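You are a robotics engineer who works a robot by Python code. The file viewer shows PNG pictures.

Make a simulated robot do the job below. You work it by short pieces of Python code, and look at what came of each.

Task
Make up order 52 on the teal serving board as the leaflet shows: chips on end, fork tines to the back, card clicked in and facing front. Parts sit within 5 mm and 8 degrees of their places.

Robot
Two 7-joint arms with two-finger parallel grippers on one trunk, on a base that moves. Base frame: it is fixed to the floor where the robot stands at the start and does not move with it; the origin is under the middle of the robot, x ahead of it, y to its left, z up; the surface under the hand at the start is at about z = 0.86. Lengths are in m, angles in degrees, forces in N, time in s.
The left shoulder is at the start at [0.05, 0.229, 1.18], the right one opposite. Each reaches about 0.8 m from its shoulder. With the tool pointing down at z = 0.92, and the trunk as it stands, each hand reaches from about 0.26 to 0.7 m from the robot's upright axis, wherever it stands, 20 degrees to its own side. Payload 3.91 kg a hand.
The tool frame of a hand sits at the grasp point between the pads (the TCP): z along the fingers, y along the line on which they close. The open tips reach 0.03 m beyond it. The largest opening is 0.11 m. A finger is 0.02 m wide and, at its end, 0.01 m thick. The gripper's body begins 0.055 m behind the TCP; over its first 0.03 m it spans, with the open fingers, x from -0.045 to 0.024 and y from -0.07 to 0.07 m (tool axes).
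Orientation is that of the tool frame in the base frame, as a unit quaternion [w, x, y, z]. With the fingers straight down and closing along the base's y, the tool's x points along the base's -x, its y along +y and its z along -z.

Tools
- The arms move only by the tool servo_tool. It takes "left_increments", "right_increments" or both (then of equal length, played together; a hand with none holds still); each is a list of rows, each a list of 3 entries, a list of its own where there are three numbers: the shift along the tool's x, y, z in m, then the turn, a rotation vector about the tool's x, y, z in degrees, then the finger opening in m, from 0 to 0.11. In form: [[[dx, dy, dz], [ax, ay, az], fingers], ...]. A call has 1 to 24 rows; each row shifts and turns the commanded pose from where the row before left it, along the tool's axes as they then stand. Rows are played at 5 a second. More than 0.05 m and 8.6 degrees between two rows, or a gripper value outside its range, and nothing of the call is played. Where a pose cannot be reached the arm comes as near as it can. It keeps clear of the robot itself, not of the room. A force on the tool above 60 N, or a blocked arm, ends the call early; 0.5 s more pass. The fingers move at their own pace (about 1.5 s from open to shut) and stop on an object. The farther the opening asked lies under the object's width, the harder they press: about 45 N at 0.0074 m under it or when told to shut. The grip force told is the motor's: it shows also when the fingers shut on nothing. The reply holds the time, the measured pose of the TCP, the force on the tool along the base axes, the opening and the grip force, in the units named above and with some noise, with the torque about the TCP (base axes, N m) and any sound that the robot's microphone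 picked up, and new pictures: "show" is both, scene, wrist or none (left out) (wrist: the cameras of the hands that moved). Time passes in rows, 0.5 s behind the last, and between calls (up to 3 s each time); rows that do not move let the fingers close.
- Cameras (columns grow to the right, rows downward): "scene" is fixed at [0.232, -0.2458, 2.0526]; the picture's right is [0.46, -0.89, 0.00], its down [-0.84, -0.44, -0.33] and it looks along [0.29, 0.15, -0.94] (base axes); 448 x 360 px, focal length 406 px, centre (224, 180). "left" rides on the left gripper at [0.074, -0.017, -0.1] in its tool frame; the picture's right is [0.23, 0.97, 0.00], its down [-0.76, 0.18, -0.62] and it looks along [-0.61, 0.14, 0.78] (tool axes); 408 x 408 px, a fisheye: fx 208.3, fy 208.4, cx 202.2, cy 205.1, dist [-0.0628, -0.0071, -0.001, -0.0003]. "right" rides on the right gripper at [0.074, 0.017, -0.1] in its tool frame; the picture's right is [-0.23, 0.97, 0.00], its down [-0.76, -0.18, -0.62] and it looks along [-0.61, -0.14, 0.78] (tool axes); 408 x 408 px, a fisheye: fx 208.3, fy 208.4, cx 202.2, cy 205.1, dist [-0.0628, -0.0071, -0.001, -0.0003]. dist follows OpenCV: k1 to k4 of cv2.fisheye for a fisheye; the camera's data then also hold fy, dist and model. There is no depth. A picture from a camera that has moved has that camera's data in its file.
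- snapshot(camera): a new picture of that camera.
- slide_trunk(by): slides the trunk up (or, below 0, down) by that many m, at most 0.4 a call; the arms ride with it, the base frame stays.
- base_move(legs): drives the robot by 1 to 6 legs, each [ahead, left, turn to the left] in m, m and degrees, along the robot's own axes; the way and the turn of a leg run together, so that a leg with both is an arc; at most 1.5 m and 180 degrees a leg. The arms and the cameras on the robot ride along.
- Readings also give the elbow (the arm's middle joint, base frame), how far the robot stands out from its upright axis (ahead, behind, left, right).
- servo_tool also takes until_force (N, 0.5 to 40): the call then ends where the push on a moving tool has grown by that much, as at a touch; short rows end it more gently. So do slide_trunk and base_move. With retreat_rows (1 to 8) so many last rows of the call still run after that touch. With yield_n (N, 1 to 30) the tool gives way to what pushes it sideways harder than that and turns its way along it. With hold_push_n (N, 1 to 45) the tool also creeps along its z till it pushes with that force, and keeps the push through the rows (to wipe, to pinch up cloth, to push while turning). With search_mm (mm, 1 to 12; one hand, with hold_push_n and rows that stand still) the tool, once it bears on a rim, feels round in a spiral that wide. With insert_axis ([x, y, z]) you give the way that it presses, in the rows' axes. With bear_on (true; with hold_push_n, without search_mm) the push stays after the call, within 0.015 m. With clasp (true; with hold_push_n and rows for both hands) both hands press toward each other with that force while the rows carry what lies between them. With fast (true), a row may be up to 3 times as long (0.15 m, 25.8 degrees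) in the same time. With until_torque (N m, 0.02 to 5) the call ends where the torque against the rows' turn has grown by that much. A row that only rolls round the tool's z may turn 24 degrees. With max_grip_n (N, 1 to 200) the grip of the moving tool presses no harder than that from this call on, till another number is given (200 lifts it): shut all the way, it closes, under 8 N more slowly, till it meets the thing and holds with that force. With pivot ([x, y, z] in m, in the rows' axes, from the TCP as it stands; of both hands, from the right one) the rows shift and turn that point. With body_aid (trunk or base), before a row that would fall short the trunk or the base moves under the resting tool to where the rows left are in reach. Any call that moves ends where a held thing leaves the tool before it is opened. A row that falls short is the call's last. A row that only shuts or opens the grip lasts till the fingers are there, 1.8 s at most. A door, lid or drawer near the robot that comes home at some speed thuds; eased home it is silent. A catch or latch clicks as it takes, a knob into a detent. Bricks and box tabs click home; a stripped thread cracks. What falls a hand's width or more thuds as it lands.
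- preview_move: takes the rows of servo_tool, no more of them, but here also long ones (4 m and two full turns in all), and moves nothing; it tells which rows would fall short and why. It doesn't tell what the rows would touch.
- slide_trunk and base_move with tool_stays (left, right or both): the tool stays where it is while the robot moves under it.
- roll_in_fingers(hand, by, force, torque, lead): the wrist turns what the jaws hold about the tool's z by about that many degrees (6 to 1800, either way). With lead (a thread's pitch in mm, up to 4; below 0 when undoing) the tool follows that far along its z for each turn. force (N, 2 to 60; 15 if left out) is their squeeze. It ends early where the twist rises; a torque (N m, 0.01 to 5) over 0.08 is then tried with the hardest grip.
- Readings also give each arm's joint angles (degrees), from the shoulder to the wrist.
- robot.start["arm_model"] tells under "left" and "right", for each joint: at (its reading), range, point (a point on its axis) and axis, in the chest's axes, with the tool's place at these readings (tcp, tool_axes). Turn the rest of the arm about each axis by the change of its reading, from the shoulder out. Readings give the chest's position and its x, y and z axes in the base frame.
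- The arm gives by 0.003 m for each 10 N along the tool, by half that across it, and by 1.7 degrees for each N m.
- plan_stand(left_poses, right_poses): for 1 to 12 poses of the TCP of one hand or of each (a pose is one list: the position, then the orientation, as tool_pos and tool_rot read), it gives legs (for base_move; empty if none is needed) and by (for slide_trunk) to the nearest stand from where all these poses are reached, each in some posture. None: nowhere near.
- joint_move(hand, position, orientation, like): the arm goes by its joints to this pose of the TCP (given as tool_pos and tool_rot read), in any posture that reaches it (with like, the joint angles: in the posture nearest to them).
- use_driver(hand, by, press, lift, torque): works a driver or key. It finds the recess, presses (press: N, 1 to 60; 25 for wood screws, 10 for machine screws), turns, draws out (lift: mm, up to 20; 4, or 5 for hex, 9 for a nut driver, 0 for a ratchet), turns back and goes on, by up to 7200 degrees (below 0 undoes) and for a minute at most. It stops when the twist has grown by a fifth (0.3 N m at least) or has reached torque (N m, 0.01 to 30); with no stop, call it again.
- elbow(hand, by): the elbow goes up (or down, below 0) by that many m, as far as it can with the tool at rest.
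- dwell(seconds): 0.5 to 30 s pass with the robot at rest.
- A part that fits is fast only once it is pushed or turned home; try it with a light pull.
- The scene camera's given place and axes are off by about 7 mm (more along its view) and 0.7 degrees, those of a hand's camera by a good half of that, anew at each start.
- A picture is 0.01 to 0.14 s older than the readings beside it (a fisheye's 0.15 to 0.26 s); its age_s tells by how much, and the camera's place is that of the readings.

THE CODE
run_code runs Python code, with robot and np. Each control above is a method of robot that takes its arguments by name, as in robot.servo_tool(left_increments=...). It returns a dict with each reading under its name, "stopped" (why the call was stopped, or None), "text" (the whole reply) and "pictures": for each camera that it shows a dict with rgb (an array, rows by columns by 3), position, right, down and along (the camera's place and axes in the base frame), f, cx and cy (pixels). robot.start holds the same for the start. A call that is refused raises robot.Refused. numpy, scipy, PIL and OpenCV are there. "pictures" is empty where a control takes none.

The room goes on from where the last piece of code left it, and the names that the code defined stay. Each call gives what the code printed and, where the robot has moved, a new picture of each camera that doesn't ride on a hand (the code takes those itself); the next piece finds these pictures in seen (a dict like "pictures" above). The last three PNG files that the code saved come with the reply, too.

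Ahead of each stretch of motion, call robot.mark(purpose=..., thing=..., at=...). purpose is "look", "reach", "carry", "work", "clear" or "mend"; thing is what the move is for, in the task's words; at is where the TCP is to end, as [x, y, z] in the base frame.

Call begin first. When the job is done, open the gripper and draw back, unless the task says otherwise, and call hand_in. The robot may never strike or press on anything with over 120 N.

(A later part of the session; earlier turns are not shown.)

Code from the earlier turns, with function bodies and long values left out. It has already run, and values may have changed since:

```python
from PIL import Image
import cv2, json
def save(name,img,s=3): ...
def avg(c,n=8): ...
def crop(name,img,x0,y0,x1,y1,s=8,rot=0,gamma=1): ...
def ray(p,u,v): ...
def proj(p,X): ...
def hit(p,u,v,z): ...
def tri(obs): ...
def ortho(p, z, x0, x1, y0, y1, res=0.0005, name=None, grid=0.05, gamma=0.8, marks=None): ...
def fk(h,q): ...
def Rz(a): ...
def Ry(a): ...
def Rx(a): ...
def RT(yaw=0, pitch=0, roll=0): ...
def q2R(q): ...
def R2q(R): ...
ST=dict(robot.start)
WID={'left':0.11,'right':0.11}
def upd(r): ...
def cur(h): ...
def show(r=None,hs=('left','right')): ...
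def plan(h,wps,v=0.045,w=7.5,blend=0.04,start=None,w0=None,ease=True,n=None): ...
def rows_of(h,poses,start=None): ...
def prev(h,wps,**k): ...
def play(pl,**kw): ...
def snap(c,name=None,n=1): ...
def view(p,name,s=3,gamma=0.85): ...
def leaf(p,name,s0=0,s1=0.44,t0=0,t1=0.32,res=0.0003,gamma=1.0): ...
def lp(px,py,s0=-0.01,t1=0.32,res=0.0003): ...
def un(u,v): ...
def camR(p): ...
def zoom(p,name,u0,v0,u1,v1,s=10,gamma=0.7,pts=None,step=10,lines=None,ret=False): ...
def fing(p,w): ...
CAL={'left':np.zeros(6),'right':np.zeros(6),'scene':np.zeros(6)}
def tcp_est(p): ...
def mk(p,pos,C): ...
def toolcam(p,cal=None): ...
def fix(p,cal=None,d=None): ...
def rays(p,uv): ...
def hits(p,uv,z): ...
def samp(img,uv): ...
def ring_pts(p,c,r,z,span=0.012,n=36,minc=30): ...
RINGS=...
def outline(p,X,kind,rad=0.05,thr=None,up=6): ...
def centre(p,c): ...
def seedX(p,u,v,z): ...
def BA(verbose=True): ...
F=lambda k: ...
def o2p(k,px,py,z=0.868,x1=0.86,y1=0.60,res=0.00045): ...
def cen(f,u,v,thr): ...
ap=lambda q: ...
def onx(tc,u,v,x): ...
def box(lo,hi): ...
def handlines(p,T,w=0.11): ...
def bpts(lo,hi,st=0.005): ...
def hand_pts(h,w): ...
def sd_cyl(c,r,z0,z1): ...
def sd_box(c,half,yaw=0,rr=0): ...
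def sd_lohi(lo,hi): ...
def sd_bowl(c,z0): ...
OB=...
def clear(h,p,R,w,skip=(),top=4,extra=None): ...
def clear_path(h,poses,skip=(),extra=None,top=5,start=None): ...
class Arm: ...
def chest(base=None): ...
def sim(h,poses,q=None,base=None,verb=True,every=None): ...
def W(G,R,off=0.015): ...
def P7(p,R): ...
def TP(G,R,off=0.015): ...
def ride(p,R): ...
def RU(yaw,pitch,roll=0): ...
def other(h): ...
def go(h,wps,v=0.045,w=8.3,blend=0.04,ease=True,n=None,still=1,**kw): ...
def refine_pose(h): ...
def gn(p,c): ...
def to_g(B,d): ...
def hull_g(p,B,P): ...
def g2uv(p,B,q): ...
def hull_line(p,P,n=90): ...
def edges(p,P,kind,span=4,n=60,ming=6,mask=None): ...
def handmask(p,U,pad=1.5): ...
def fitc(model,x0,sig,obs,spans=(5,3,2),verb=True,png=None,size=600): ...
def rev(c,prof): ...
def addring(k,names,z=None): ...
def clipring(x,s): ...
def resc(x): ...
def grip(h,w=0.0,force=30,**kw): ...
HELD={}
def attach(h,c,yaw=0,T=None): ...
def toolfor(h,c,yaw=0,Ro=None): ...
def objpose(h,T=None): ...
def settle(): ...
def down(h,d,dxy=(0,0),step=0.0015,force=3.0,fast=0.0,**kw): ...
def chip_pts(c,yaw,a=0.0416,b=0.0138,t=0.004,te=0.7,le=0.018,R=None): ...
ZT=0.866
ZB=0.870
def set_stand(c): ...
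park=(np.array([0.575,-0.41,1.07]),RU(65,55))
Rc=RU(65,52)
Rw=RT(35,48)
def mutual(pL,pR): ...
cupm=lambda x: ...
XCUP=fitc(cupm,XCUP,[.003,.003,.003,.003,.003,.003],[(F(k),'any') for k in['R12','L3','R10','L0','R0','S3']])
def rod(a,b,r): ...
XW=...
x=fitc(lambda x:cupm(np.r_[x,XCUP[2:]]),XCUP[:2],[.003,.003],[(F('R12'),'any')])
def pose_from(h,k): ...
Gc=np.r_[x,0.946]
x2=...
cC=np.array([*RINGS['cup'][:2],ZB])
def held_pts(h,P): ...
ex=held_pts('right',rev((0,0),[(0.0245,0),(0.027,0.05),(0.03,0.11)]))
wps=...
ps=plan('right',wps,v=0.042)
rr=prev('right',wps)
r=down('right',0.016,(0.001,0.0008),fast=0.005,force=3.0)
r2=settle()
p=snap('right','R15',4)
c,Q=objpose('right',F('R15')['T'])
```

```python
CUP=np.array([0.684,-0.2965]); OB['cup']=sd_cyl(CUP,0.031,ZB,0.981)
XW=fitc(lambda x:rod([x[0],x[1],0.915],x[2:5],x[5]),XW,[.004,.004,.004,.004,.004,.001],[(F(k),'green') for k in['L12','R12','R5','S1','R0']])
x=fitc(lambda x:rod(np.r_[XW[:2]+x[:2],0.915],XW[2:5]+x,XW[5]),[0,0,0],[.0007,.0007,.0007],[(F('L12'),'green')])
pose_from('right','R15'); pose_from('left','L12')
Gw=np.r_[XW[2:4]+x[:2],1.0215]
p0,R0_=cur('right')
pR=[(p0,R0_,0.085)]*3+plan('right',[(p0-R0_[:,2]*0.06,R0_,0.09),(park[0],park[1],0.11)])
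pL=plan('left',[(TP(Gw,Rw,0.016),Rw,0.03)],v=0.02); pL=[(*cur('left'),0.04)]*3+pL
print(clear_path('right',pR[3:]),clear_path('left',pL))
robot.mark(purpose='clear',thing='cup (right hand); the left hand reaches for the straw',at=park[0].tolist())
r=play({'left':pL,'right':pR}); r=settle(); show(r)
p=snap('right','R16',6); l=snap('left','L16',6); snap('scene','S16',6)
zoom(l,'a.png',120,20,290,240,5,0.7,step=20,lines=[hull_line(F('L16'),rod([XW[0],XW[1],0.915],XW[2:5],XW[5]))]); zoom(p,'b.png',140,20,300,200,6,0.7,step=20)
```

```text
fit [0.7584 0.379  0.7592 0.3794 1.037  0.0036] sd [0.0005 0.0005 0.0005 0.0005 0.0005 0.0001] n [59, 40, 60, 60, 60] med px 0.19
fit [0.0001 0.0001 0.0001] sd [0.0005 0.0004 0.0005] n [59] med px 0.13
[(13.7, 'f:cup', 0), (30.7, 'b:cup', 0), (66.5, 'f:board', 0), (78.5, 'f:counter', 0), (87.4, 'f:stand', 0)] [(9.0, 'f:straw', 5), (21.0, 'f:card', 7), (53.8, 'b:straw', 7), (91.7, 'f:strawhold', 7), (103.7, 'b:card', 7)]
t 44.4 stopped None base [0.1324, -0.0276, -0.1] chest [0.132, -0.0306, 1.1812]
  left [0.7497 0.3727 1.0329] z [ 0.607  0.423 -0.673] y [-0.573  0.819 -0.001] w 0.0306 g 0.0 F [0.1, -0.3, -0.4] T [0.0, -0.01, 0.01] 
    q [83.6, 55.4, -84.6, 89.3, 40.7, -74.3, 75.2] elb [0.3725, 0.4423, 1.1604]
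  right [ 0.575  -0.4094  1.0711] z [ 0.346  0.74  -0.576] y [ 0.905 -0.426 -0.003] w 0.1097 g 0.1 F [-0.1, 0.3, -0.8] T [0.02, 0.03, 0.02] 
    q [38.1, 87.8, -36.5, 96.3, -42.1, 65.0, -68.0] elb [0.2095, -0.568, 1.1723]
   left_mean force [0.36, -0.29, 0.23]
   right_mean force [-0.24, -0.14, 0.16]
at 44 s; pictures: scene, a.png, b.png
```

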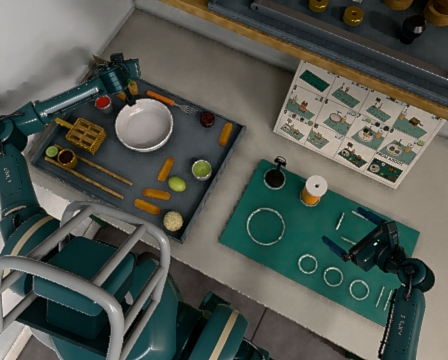

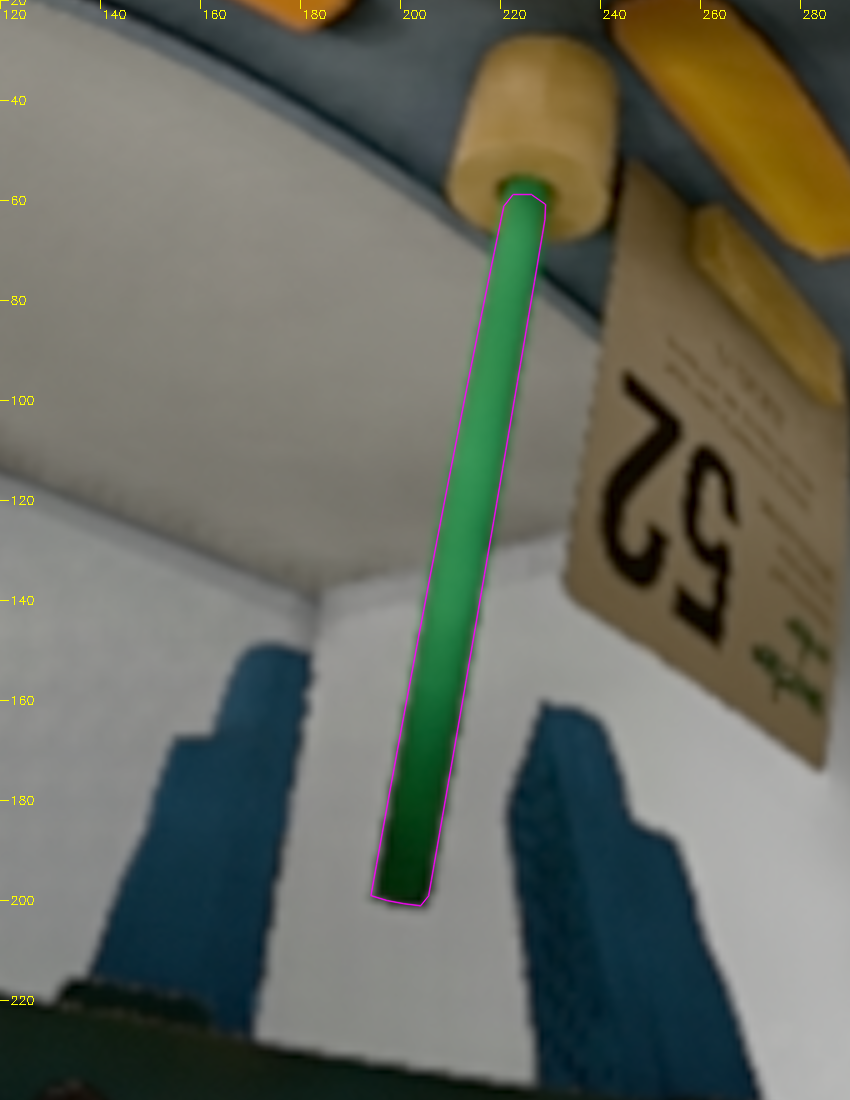

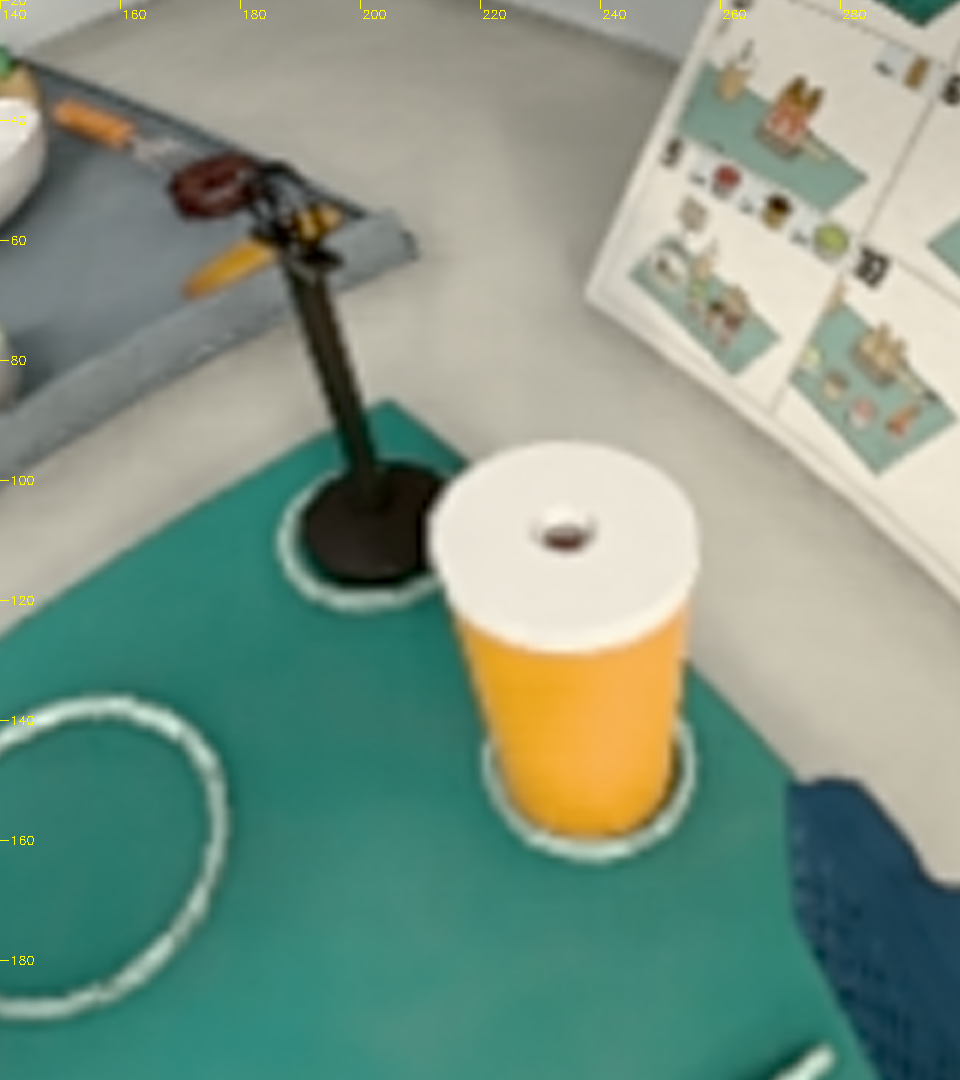

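```python
XC2=fitc(lambda x:cupm(np.r_[x,XCUP[2:4],0.871,0.9805]),CUP,[.003,.003],[(F('R16'),'any'),(F('S16'),'any')]); CUP=XC2
robot.mark(purpose='reach',thing='straw',at=list(map(float,cur('left')[0])))
r=grip('left',0.0,12); show(r,['left'])
l=snap('left','L17',4); pose_from('left','L17')
XW2=fitc(lambda x:rod([x[0],x[1],0.915],[x[2],x[3],1.0],0.0036),[XW[0],XW[1],XW[2],XW[3]],[.001]*4,[(F('L17'),'green')]);
attach('left',(XW[2],XW[3],1.037),0)
del OB['straw']
p0,R0_=cur('left'); Rm=RT(20,48)
wps=[(p0+[0,0,0.075],R0_),(TP((0.665,0.27,1.205),Rm),Rm)]
ps=plan('left',wps[:1],v=0.02,ease=False)+plan('left',wps[1:],start=wps[0],v=0.04)
rr=prev('left',wps); sim('left',ps,every=3)
if 'every row' in rr['text']:
    robot.mark(purpose='carry',thing='straw',at=[0.675,-0.29,1.04])
    r=play({'left':ps}); r=settle(); show(r,['left'])
    l=snap('left','L18',6); snap('scene','S18',6); snap('right','R18',6)
    zoom(l,'a.png',0,0,408,300,3.6,0.7,step=20)
```

```text
fit [ 0.6828 -0.2959] sd [0.0002 0.0002] n [59, 57] med px 0.20
t 46.4 stopped None base [0.1324, -0.0276, -0.1] chest [0.132, -0.0305, 1.1812]
  left [0.7495 0.373  1.0325] z [ 0.612  0.424 -0.668] y [-0.572  0.821 -0.002] w 0.0066 g 27.2 F [0.0, 0.8, 0.1] T [0.01, 0.03, 0.0] 
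    q [83.4, 55.5, -84.6, 89.5, 40.2, -74.2, 75.6] elb [0.3725, 0.4423, 1.1604]
   left_mean force [-0.11, 0.18, 0.05]
   right_mean force [-0.28, -0.11, -0.12]
   left joints allow a turn about the tool's z of [270.0, -180.0]
fit [0.7562 0.376  0.7595 0.3788] sd [0.0004 0.0004 0.0009 0.0008] n [57] med px 0.07
8 rows; every row is in reach
0 [ 85.  55. -84.  90.  42. -76.  74.] 0.0 [0.37 0.44 1.17] 0.461
3 [ 91.  55. -82.  89.  46. -81.  69.] 0.0 [0.38 0.44 1.19] 0.464
6 [ 96.  57. -80. 101.  51. -88.  68.] 0.0 [0.36 0.45 1.2 ] 0.417
9 [104.  57. -78. 111.  60. -94.  68.] 0.0 [0.36 0.45 1.23] 0.38
left err 0.0000 margin 20 dmax 0.464 q [106.  57. -78. 111.  61. -95.  68.] elbow [0.36 0.45 1.24]
t 49.5 stopped None base [0.1324, -0.0276, -0.1] chest [0.132, -0.0305, 1.181]
  left [0.6549 0.2654 1.2152] z [ 0.696  0.259 -0.67 ] y [-0.346  0.938  0.003] w 0.0066 g 26.8 F [-0.3, -0.2, -0.3] T [0.01, 0.0, 0.01] 
    q [103.0, 56.4, -74.6, 111.3, 59.9, -96.6, 67.0] elb [0.3641, 0.4436, 1.2262]
   left_mean force [-0.22, -0.06, -0.2]
   right_mean force [-0.15, 0.13, -0.6]
at 50 s; pictures: scene, a.png
```

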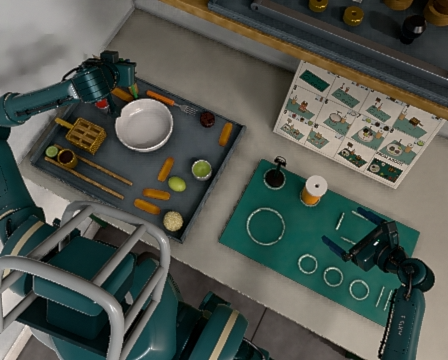

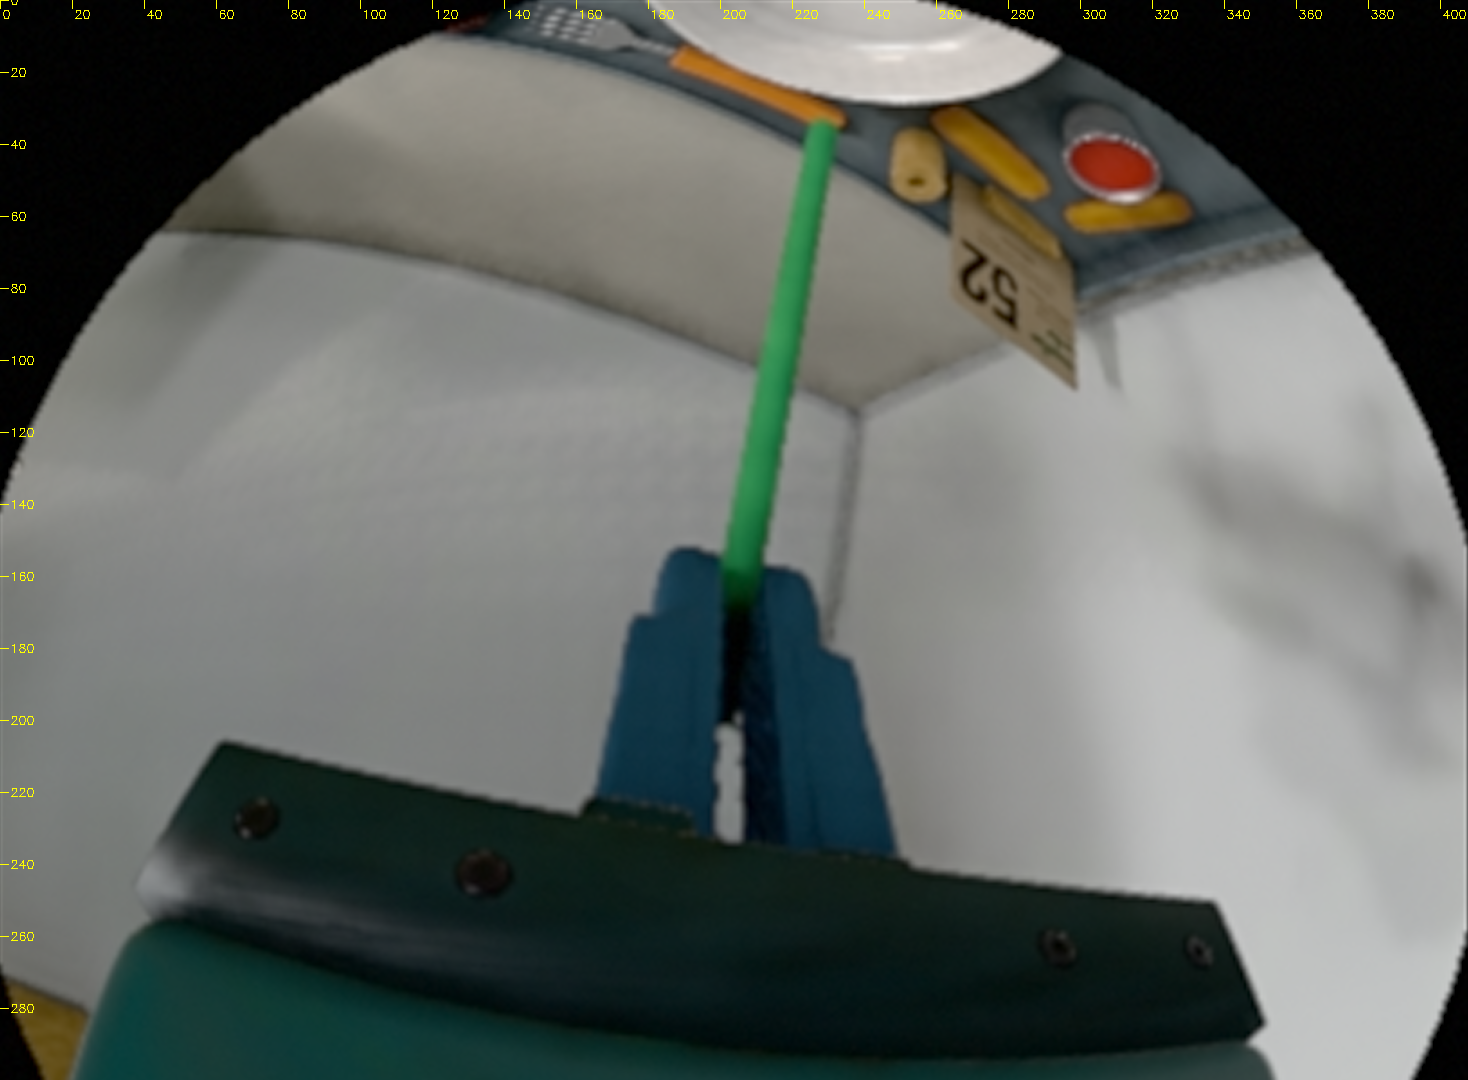

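```python
def leg_to(x,y,hd):
    c,C=chest(); h0=np.degrees(np.arctan2(C[1,0],C[0,0])); d=(C.T@np.array([x-c[0],y-c[1],0]))[:2]; th=np.radians(hd-h0)
    Vm=np.eye(2) if abs(th)<1e-4 else np.array([[np.sin(th),-(1-np.cos(th))],[1-np.cos(th),np.sin(th)]])/th
    a=np.linalg.solve(Vm,d); return [float(a[0]),float(a[1]),float(np.degrees(th))]
lg=leg_to(0.135,-0.09,-30); print(lg)
c0,C0=chest(); c1,C1=chest((0.135,-0.09,-30)); e=ride(*cur('left')); print(e[0])
robot.mark(purpose='carry',thing='straw',at=e[0].tolist())
r=upd(robot.base_move(legs=[lg])); print(r['stopped']); r=upd(robot.dwell(seconds=1.0)); show(r); print(ST['chest axes'])
l=snap('left','L19',6); snap('scene','S19',6); p=snap('right','R19',6)
zoom(l,'a.png',0,0,408,300,3.6,0.7,step=20); zoom(p,'b.png',0,0,408,300,3.6,0.7,step=20,lines=[proj(F('R19'),rev(RINGS[k],[(RINGS[k][2],0.876)])) for k in RINGS])
```

```text
[0.018505423167846646, -0.05735017156513652, -30.00572957793221]
[ 0.7358 -0.0953  1.2142]
None
t 52.7 stopped None base [0.1379, -0.0872, -29.6] chest [0.1344, -0.0914, 1.1799]
  left [ 0.7361 -0.0925  1.2149] z [ 0.732 -0.125 -0.669] y [0.17  0.986 0.001] w 0.0066 g 26.7 F [-0.7, 0.8, -0.2] T [0.02, 0.0, -0.01] 
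    q [102.9, 56.4, -74.6, 111.3, 59.9, -96.6, 67.0] elb [0.5719, 0.2106, 1.2311]
  right [ 0.3329 -0.638   1.0714] z [ 0.668  0.471 -0.576] y [ 0.575 -0.818 -0.003] w 0.1097 g 0.0 F [-0.5, 0.8, -0.8] T [-0.01, 0.0, 0.01] 
    q [38.1, 87.8, -36.5, 96.3, -42.2, 65.0, -68.0] elb [-0.0647, -0.5971, 1.1726]
   left_mean force [0.17, 0.29, -0.11]
   right_mean force [0.01, 0.33, -0.26]
[[0.868, -0.4966, 0.0], [0.4966, 0.868, 0.0], [0.0, 0.0, 1.0]]
at 53 s; pictures: scene, a.png, b.png
```

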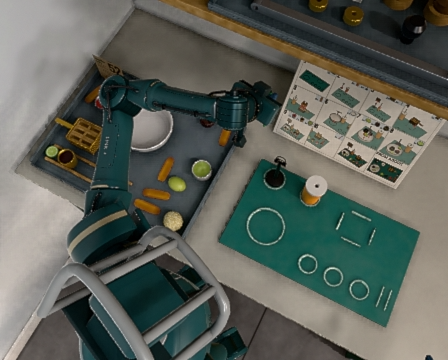

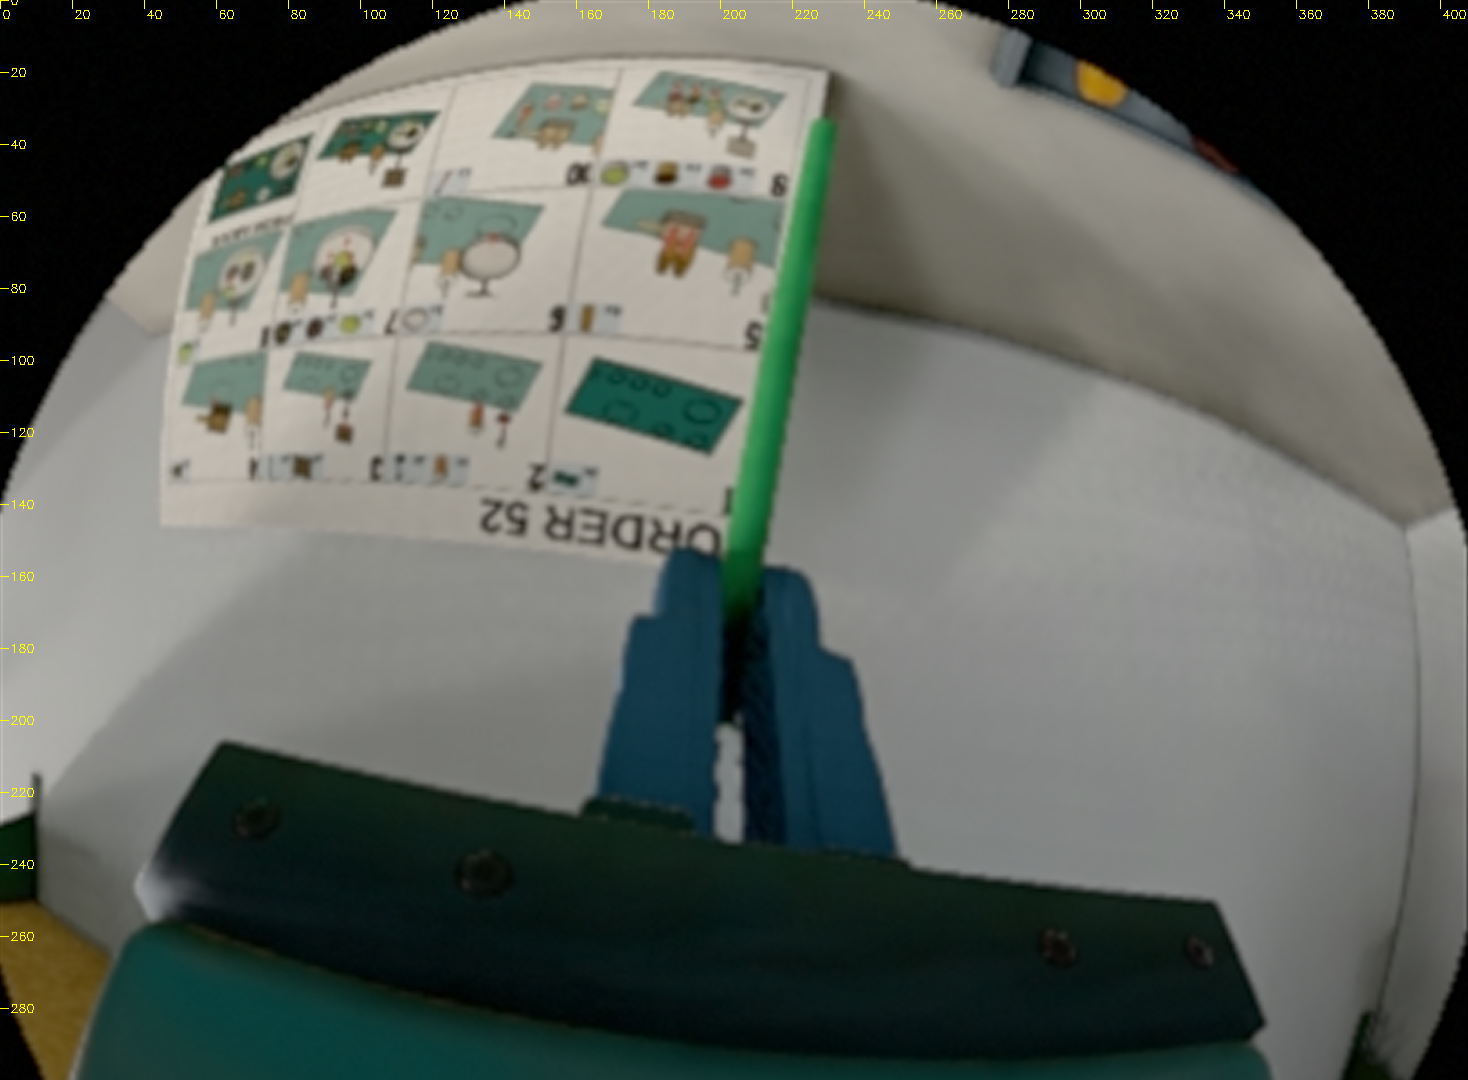

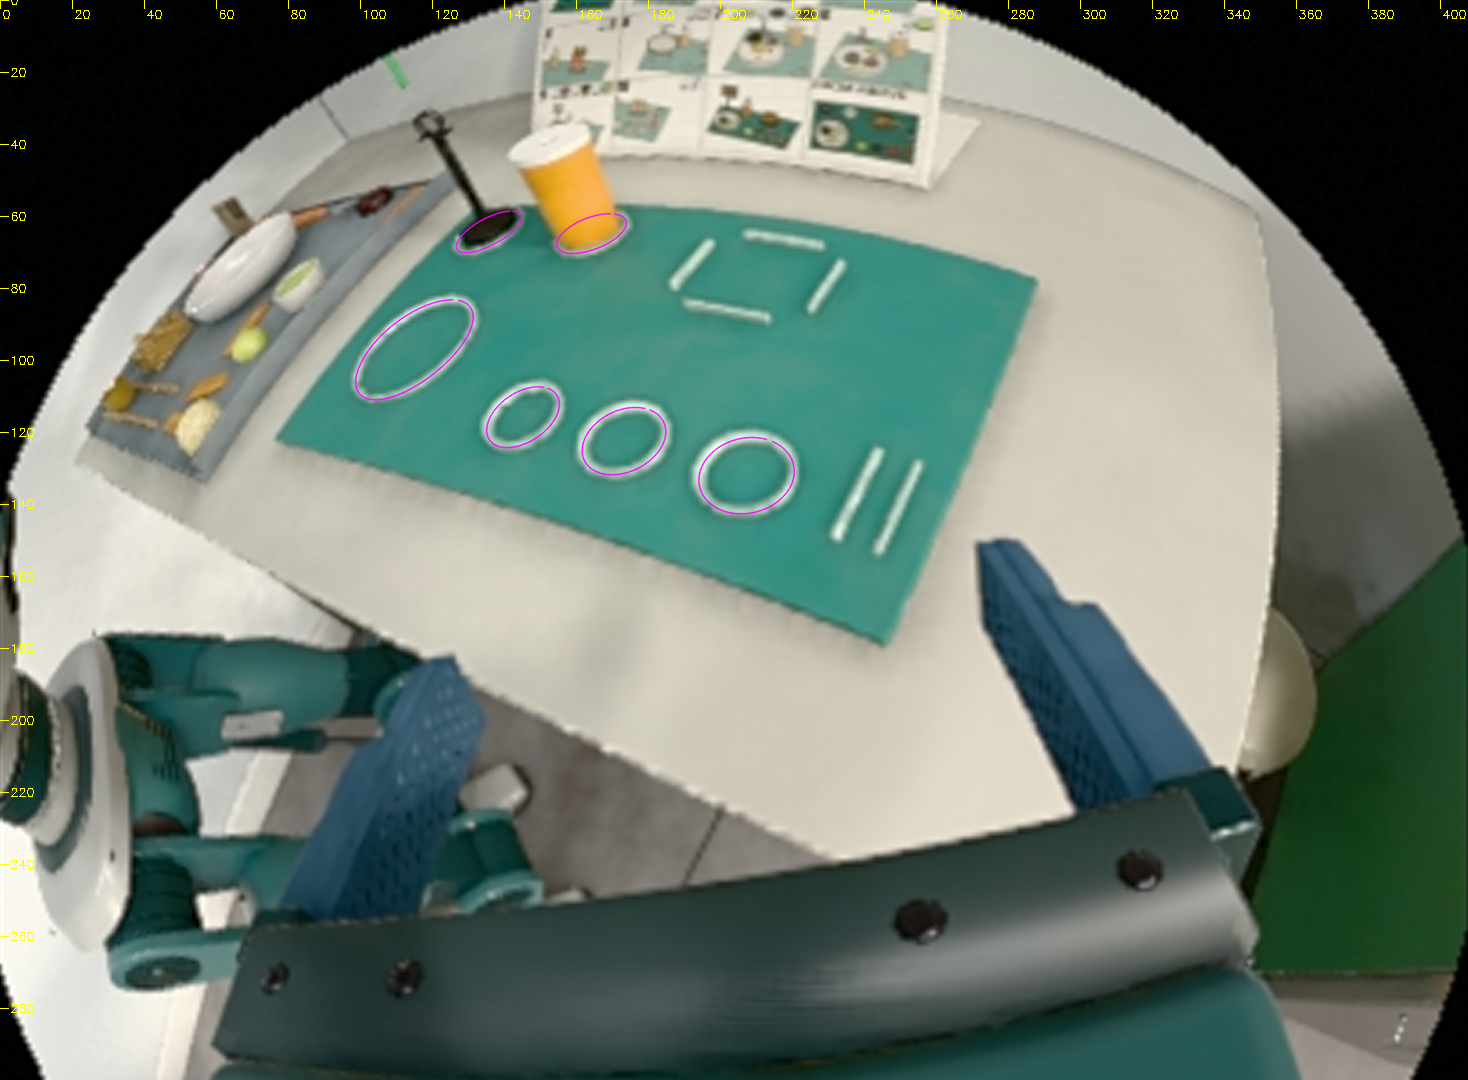

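```python
addring('R19',['bowl','p1','p2','p3']); V=BA(False); print({k:np.round(v,4) for k,v in RINGS.items()},V['zr'],CAL)
t,R=F('L19')['T']; top=objpose('left',(t,R))[0]; print('top',top)
lowmask=lambda p,U: (U[:,1]<150) if p['cam']=='left' else np.ones(len(U),bool)
x=fitc(lambda x:rod(x,top,0.0036),top-[0,0,0.165],[.004,.004,.006],[(F('L19'),'green',lowmask),(F('R19'),'green')],png='a.png',size=700)
TIP=R.T@(x-t); print('tip in tool',TIP,'len',np.linalg.norm(x-top),(x-top))
```

```text
R19 bowl 33 [ 0.5734 -0.4741] 0.0538 0.0006
R19 p1 36 [ 0.9658 -0.0979] 0.0249 0.0005
R19 p2 36 [0.8162 0.2401] 0.0249 0.0004
R19 p3 36 [0.7973 0.2916] 0.025 0.0002
{'stand': array([ 0.6866, -0.1768,  0.032 ]), 'cup': array([ 0.6836, -0.2969,  0.0289]), 'bowl': array([ 0.5387, -0.2168,  0.054 ]), 'p1': array([ 0.4939, -0.3718,  0.025 ]), 'p2': array([ 0.4938, -0.4499,  0.0249]), 'p3': array([ 0.494 , -0.5281,  0.0251])} [0.8763] {'left': array([-0.0052,  0.0002, -0.0005, -0.0023, -0.009 , -0.0014]), 'right': array([ 0.0014,  0.0038, -0.0024, -0.0016, -0.002 ,  0.0007]), 'scene': array([ 0.0017, -0.0003,  0.0018,  0.0121, -0.0077, -0.0042])}
top [ 0.7478 -0.0943  1.2201]
fit [ 0.748  -0.0948  1.0519] sd [0.0012 0.0002 0.0016] n [40, 5] med px 0.32
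tip in tool [ 0.1137 -0.0006  0.1183] len 0.16828320336493427 [ 0.0002 -0.0004 -0.1683]
at 53 s; pictures: a.png
```

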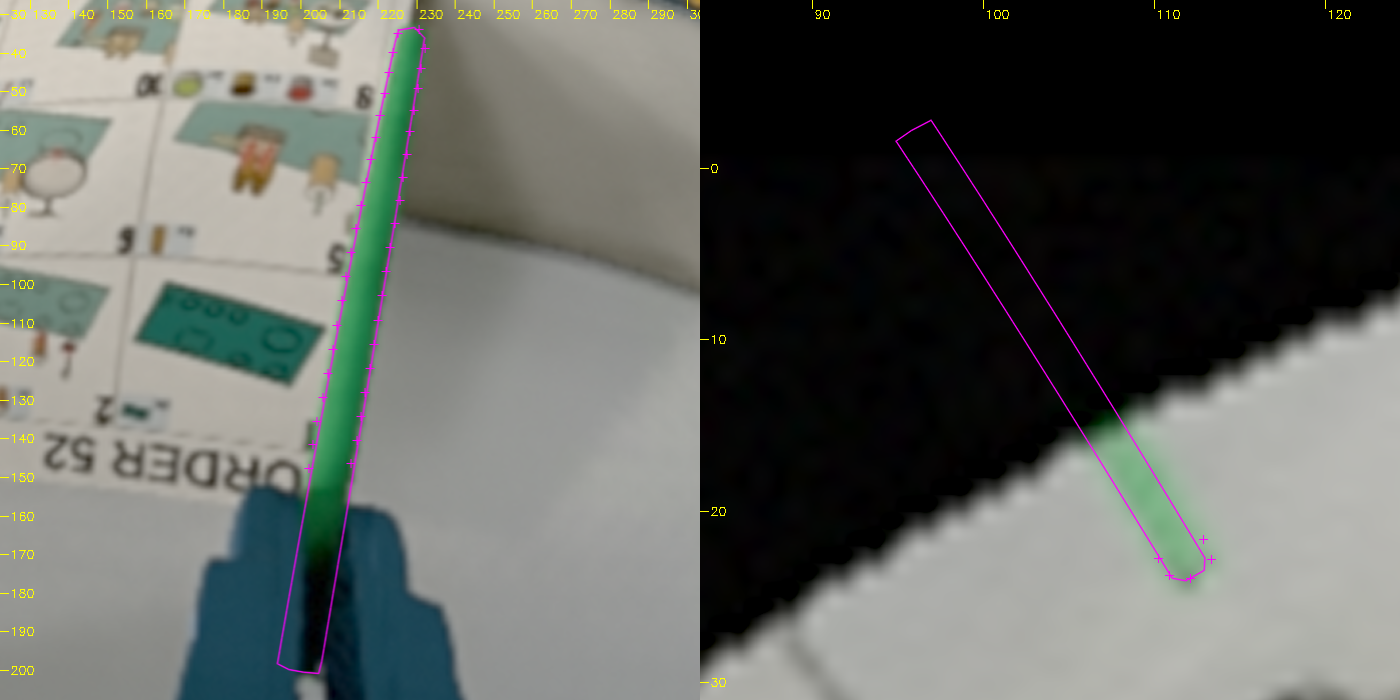

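```python
pose_from('left','L19'); attach('left',x,0)
x_=fitc(lambda x:cupm(np.r_[x,XCUP[2:4],0.871,0.9805]),CUP,[.003,.003],[(F('R16'),'any'),(F('S19'),'any'),(F('R19'),'any')]); CUP=x_
wps=[toolfor('left',(0.725,-0.245,1.055),-15),toolfor('left',(*CUP,1.03),-22),toolfor('left',(*CUP,0.990),-22)]
ex=held_pts('left',np.array([[0,0,z] for z in np.linspace(0,0.16,20)]))
ps=plan('left',wps,v=0.04,blend=0.02); print(clear_path('left',ps,extra=ex)); rr=prev('left',wps); sim('left',ps)
if 'every row' in rr['text']:
    r=play({'left':ps}); r=settle(); show(r,['left'])
    l=snap('left','L20',6); snap('scene','S20',6); p=snap('right','R20',8)
    c,Q=objpose('left',F('L20')['T']); print(c,CUP)
    ims=[]
    for k,hh in[('L20',40),('R20',18),('S20',18)]:
        q=F(k); u,v=proj(q,c); ims.append(zoom(q,None,u-hh,v-hh,u+hh,v+hh,250/hh,0.9,lines=[proj(q,rev(CUP,[(0.03,0.9805)])),proj(q,rev(CUP,[(0.0077,0.9805)])),proj(q,rev(c,[(0.0036,c[2])]))],ret=True))
    Image.fromarray(np.hstack([cv2.resize(i,(600,600)) for i in ims])).save('a.png')
```

```text
fit [ 0.6827 -0.2959] sd [0.0002 0.0002] n [58, 58, 57] med px 0.24
[(9.0, 'x:cup', 8), (43.7, 'x:stand', 3), (71.1, 'b:shelf', 0), (120.0, 'x:board', 8), (132.0, 'x:counter', 8)]
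8 rows; every row is in reach
left err 0.0000 margin 20 dmax 0.426 q [102.  32. -86. 104.  57. -81.  71.] elbow [0.6  0.08 1.24]
t 56.1 stopped None base [0.1379, -0.0872, -29.6] chest [0.1351, -0.0909, 1.1827]
  left [ 0.6731 -0.29    1.1546] z [ 0.635 -0.39  -0.667] y [ 0.523  0.852 -0.   ] w 0.0062 g 25.7 F [-0.1, -0.6, -0.2] T [0.0, 0.0, 0.03] 
    q [95.7, 31.6, -79.2, 103.8, 52.9, -85.0, 68.8] elb [0.5987, 0.0746, 1.2128]
   left_mean force [-0.3, 0.02, -0.34]
   right_mean force [0.28, -0.44, 0.09]
[ 0.6835 -0.2959  0.9904] [ 0.6827 -0.2959]
at 56 s; pictures: scene, a.png
```

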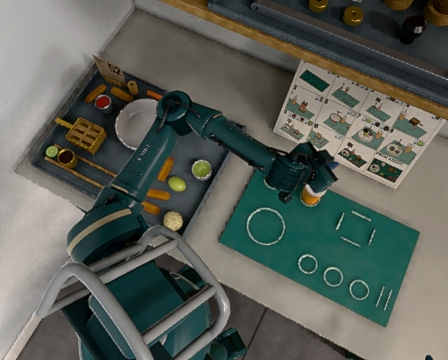

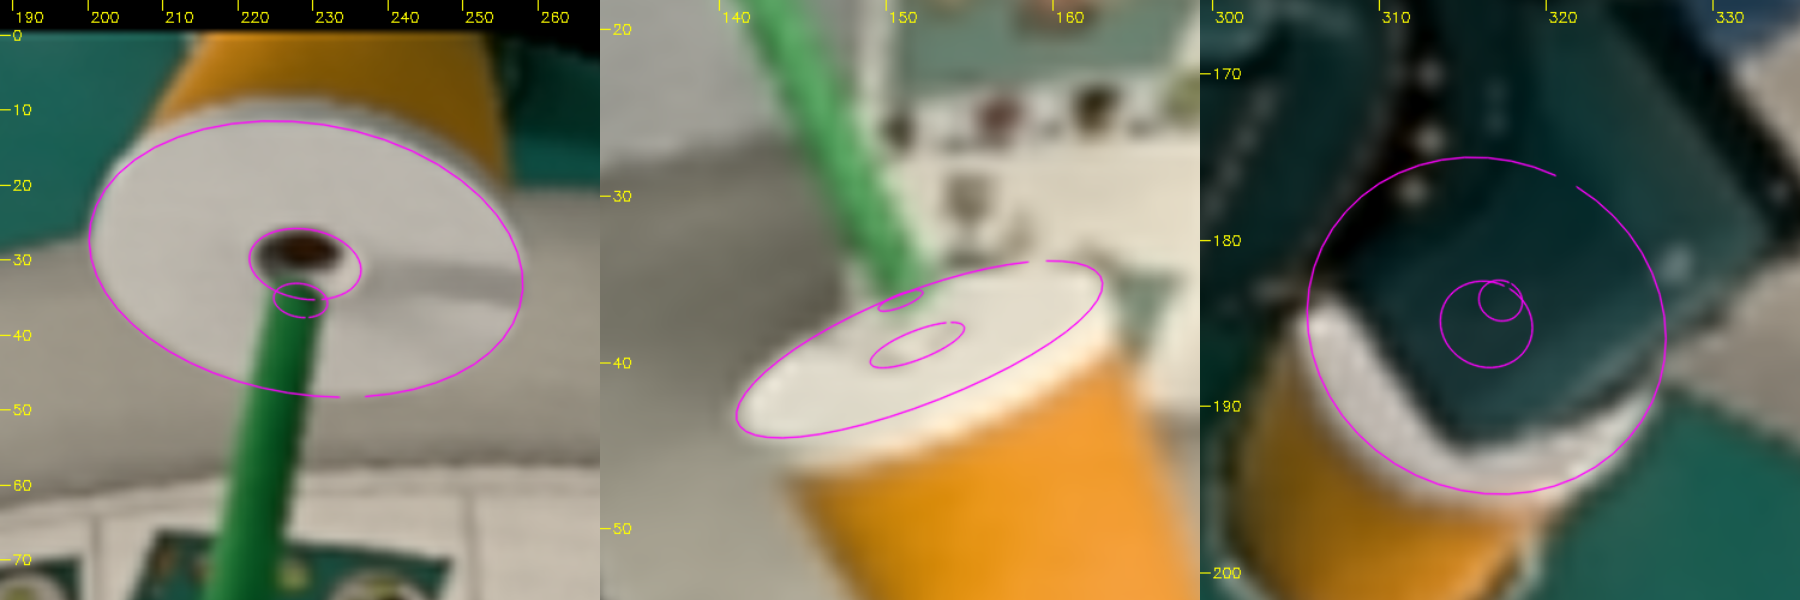

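```python
def feed(h,steps,dxy=(0,0),force=3.0,**kw):
    p,R=cur(h); ps=[(p+np.r_[dxy,0]-[0,0,z],R,WID[h]) for z in np.cumsum(steps)*0.001]
    return upd(robot.servo_tool(**{h+'_increments':rows_of(h,ps)},until_force=force,**kw))
pose_from('left','L20')
r=feed('left',[5,3,2.5,2.5,3,5,40,40,4,2,2,2,2,2,2,2],(-0.0012,0.0004),force=2.5); print(r['stopped'],r['left_wrist_force']); r=settle(); show(r,['left'])
l=snap('left','L21',6); p=snap('right','R21',6); c,Q=objpose('left',F('L21')['T']); print(c)
zoom(l,'a.png',130,40,300,240,5,0.8)
```

```text
stopped in row 15 (left hand): the force on the tool changed by as much as was asked; the commanded pose now lies on the row's line, as far along as the tool got [1.1, -1.3, 0.6]
t 63.0 stopped None base [0.1379, -0.0872, -29.6] chest [0.1351, -0.0894, 1.1789]
  left [ 0.672  -0.2877  1.04  ] z [ 0.636 -0.388 -0.667] y [0.522 0.853 0.002] w 0.0062 g 25.6 F [-0.9, 0.0, 0.4] T [-0.03, -0.02, 0.02] 
    q [85.2, 33.1, -86.4, 107.1, 40.1, -78.1, 76.2] elb [0.6039, 0.0831, 1.159]
   left_mean force [-0.42, 0.11, 0.09]
   right_mean force [-0.06, -0.22, 0.0]
[ 0.6825 -0.2948  0.8761]
at 63 s; pictures: scene, a.png
```

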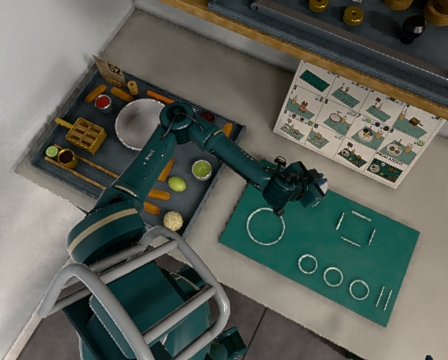

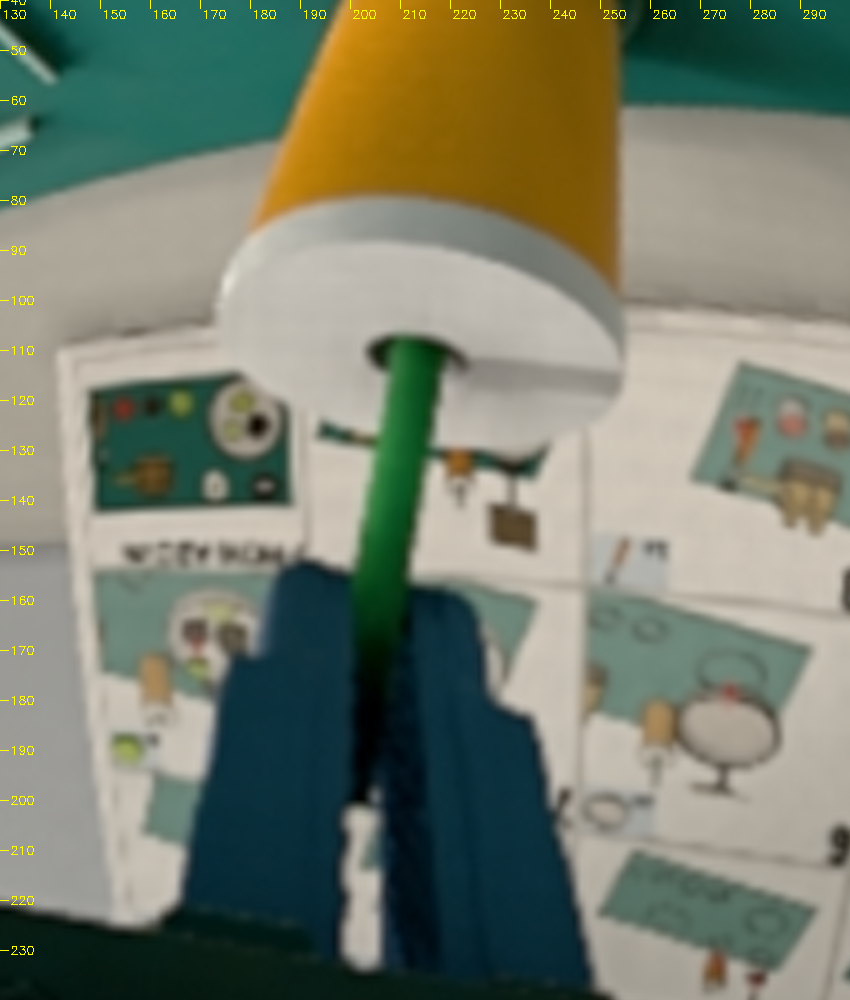

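```python
def card_pts(c,R,w,hh,t=0.0006): return np.array([[x,y,z] for x in(-t,t) for y in(-w/2,w/2) for z in(0,hh)])@R.T+c
upper=lambda p,U: hits_card(p,U)>0.90
def hits_card(p,U):
    d=rays(p,U); return (p['position']+d*((0.761-p['position'][0])/d[:,0])[:,None])[:,2]
XK=fitc(lambda x:card_pts(np.r_[x[0],x[1],0.868],Rz(x[2])@Ry(x[3]),x[4],x[5]),[0.761,0.457,0,0,0.104,0.115],[.004,.004,2,2,.004,.004],[(F(k),(1,0,-1.3),upper) for k in['L12','L16','L18','R12','R5','S1']],spans=(6,4,2))
XK=fitc(lambda x:card_pts(np.r_[x[0],x[1],0.868],Rz(x[2])@Ry(x[3]),x[4],x[5]),XK,[.004,.004,2,2,.004,.004],[(F(k),'any',upper) for k in['L12','L16','L18','R12','R5']],spans=(2,2),png='a.png',size=380)
```

```text
fit [0.7602 0.4597 0.1792 1.9148 0.1045 0.1134] sd [0.0008 0.0008 0.3455 0.3729 0.0011 0.0004] n [39, 39, 37, 38, 37, 34] med px 0.24
fit [0.7604 0.461  0.5269 2.5217 0.1043 0.1125] sd [0.0009 0.001  0.3623 0.3679 0.0011 0.0005] n [37, 35, 33, 37, 37] med px 0.22
at 63 s; pictures: a.png
```

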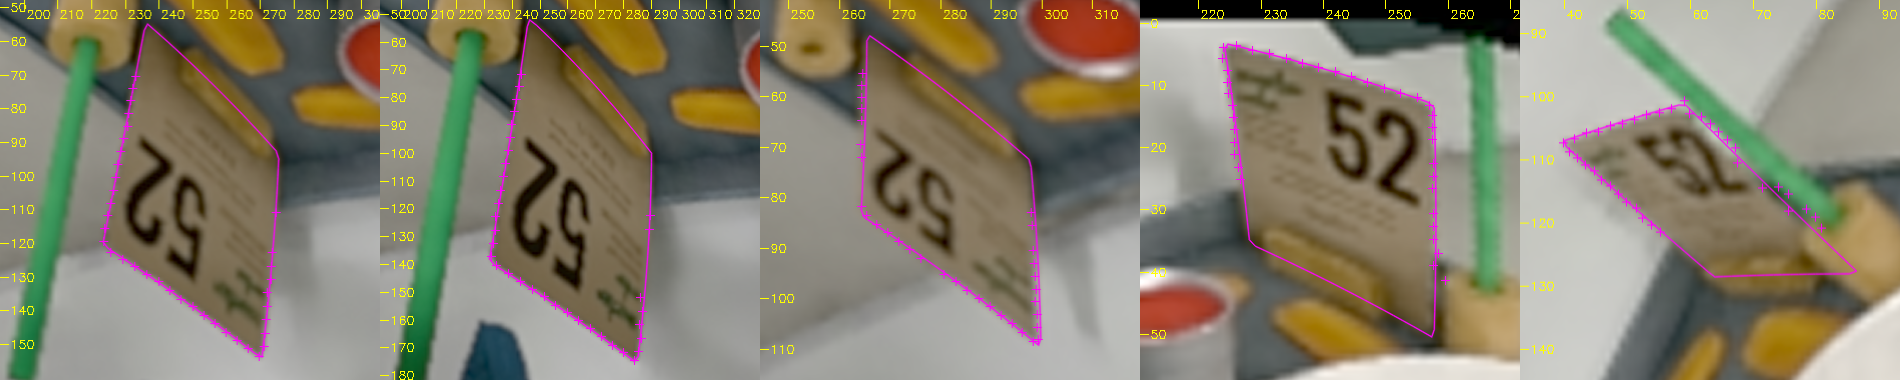

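```python
OB['straw']=sd_cyl(CUP,0.006,0.97,1.047); OB['cup']=sd_cyl(CUP,0.031,ZB,0.981); OB['card']=sd_lohi((0.758,0.408,ZT),(0.767,0.513,0.982))
pose_from('left','L21'); p0,R0_=cur('left')
for pit in(6,0):
    Rk=RT(90,pit); Gk=np.array([0.764,0.459,0.966])
    wps=[(p0-R0_[:,2]*0.04+[0,0,0.02],R0_,0.035),((0.66,-0.15,1.13),RT(-5,35)),((0.70,0.15,1.10),RT(45,15)),(TP(Gk,Rk)+[0,-0.01,0.065],Rk,0.04)]
    rest=[(TP(Gk,Rk),Rk),(TP(Gk,Rk)+[0,0,0.05],Rk),(TP((0.70,0.1,1.15),Rk),Rk),(TP((0.687,-0.177,1.15),Rk),Rk),(TP((0.687,-0.177,1.10),Rk),Rk)]
    ps=plan('left',wps); print(len(ps),clear_path('left',ps)); prev('left',wps+rest); sim('left',plan('left',wps+rest),every=5)
```

```text
21 [(9.5, 'f:straw', 1), (35.9, 'f:card', 20), (38.0, 'f:cup', 0), (41.8, 'f:stand', 3), (46.1, 'b:stand', 0)]
40 rows; every row is in reach
0 [ 87.  34. -85. 110.  42. -81.  76.] 0.0 [0.6  0.09 1.17] 0.383
5 [ 101.   48.  -83.  117.   69. -102.   90.] 0.0 [0.59 0.16 1.23] 0.354
10 [ 110.   77.  -91.  116.   81. -106.   96.] 0.0 [0.51 0.3  1.21] 0.356
15 [ 108.   94.  -91.   92.   78. -106.   88.] 0.0 [0.44 0.36 1.18] 0.451
20 [ 97.  86. -93.  40.  82. -91.  74.] 0.0 [0.48 0.33 1.18] 0.587
25 [ 103.   92.  -85.   75.   79. -108.  100.] 0.0 [0.46 0.35 1.18] 0.509
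30 [ 129.   76. -107.   94.   97. -115.  137.] 0.0001 [0.51 0.3  1.24] 0.445
35 [ 126.   43. -112.   85.  113. -102.  158.] 0.0 [0.56 0.16 1.31] 0.478
left err 0.0073 margin 0 dmax 0.589 q [ 120.   29. -115.   77.  115.  -93.  161.] elbow [0.57 0.08 1.31]
21 [(9.5, 'f:straw', 1), (36.8, 'f:card', 20), (38.0, 'f:cup', 0), (41.8, 'f:stand', 3), (46.1, 'b:stand', 0)]
40 rows; every row is in reach
0 [ 87.  34. -85. 110.  42. -81.  76.] 0.0 [0.6  0.09 1.17] 0.383
5 [ 102.   48.  -83.  117.   69. -102.   90.] 0.0 [0.59 0.16 1.23] 0.354
10 [ 110.   77.  -91.  116.   81. -106.   96.] 0.0 [0.51 0.3  1.21] 0.356
15 [ 108.   95.  -91.   91.   80. -105.   87.] 0.0 [0.44 0.36 1.18] 0.456
20 [ 97.  82. -92.  30.  87. -93.  67.] 0.0 [0.5  0.32 1.19] 0.6
25 [ 104.   92.  -86.   71.   83. -107.   98.] 0.0 [0.45 0.35 1.18] 0.519
30 [ 117.   79.  -91.   94.   97. -115.  136.] 0.0001 [0.5  0.31 1.22] 0.447
35 [ 121.   48. -103.   87.  110. -101.  159.] 0.0 [0.57 0.18 1.29] 0.47
left err 0.0001 margin 0 dmax 0.602 q [ 117.   34. -110.   81.  113.  -90.  163.] elbow [0.58 0.1  1.3 ]
at 63 s; pictures: scene
```

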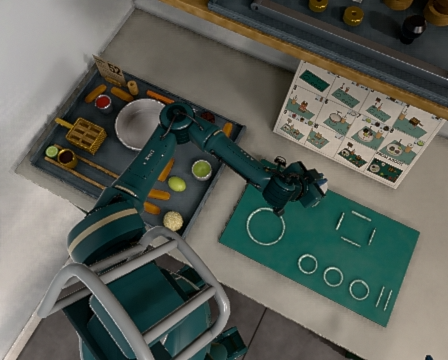

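```python
Rk=RT(90,3)
wps=[(p0-R0_[:,2]*0.045+[0,0,0.025],R0_,0.04),((0.655,-0.15,1.14),RT(-5,35)),((0.70,0.15,1.10),RT(45,15)),(TP(Gk,Rk)+[0,-0.01,0.06],Rk,0.04)]
ps=[(p0,R0_,0.04)]+plan('left',wps); print(len(ps),clear_path('left',ps[1:]))
robot.mark(purpose='reach',thing='card',at=TP(Gk,Rk).tolist())
r=play({'left':ps}); r=settle(); show(r,['left'])
l=snap('left','L22',6); snap('scene','S22',6); snap('right','R22',6)
cp=lambda x:card_pts(np.r_[x[0],x[1],0.868],Rz(x[2])@Ry(x[3]),x[4],x[5])
zoom(l,'a.png',60,0,340,260,5,0.7,step=20,lines=[hull_line(F('L22'),cp(XK))])
```

```text
23 [(12.8, 'f:straw', 0), (31.8, 'f:card', 21), (37.8, 'f:cup', 0), (45.9, 'b:stand', 0), (49.5, 'f:stand', 3)]
t 69.7 stopped None base [0.1379, -0.0872, -29.6] chest [0.1351, -0.0894, 1.1787]
  left [0.7656 0.4458 1.0434] z [ 0.     0.057 -0.998] y [-1.     0.008  0.   ] w 0.0403 g 0.1 F [-0.2, -0.7, -0.1] T [0.0, 0.0, -0.03] 
    q [90.8, 83.0, -73.3, 35.3, 72.6, -99.1, 69.8] elb [0.4931, 0.3223, 1.1836]
   left_mean force [0.42, -0.02, 0.36]
   right_mean force [0.01, -0.2, -0.07]
at 70 s; pictures: scene, a.png
```

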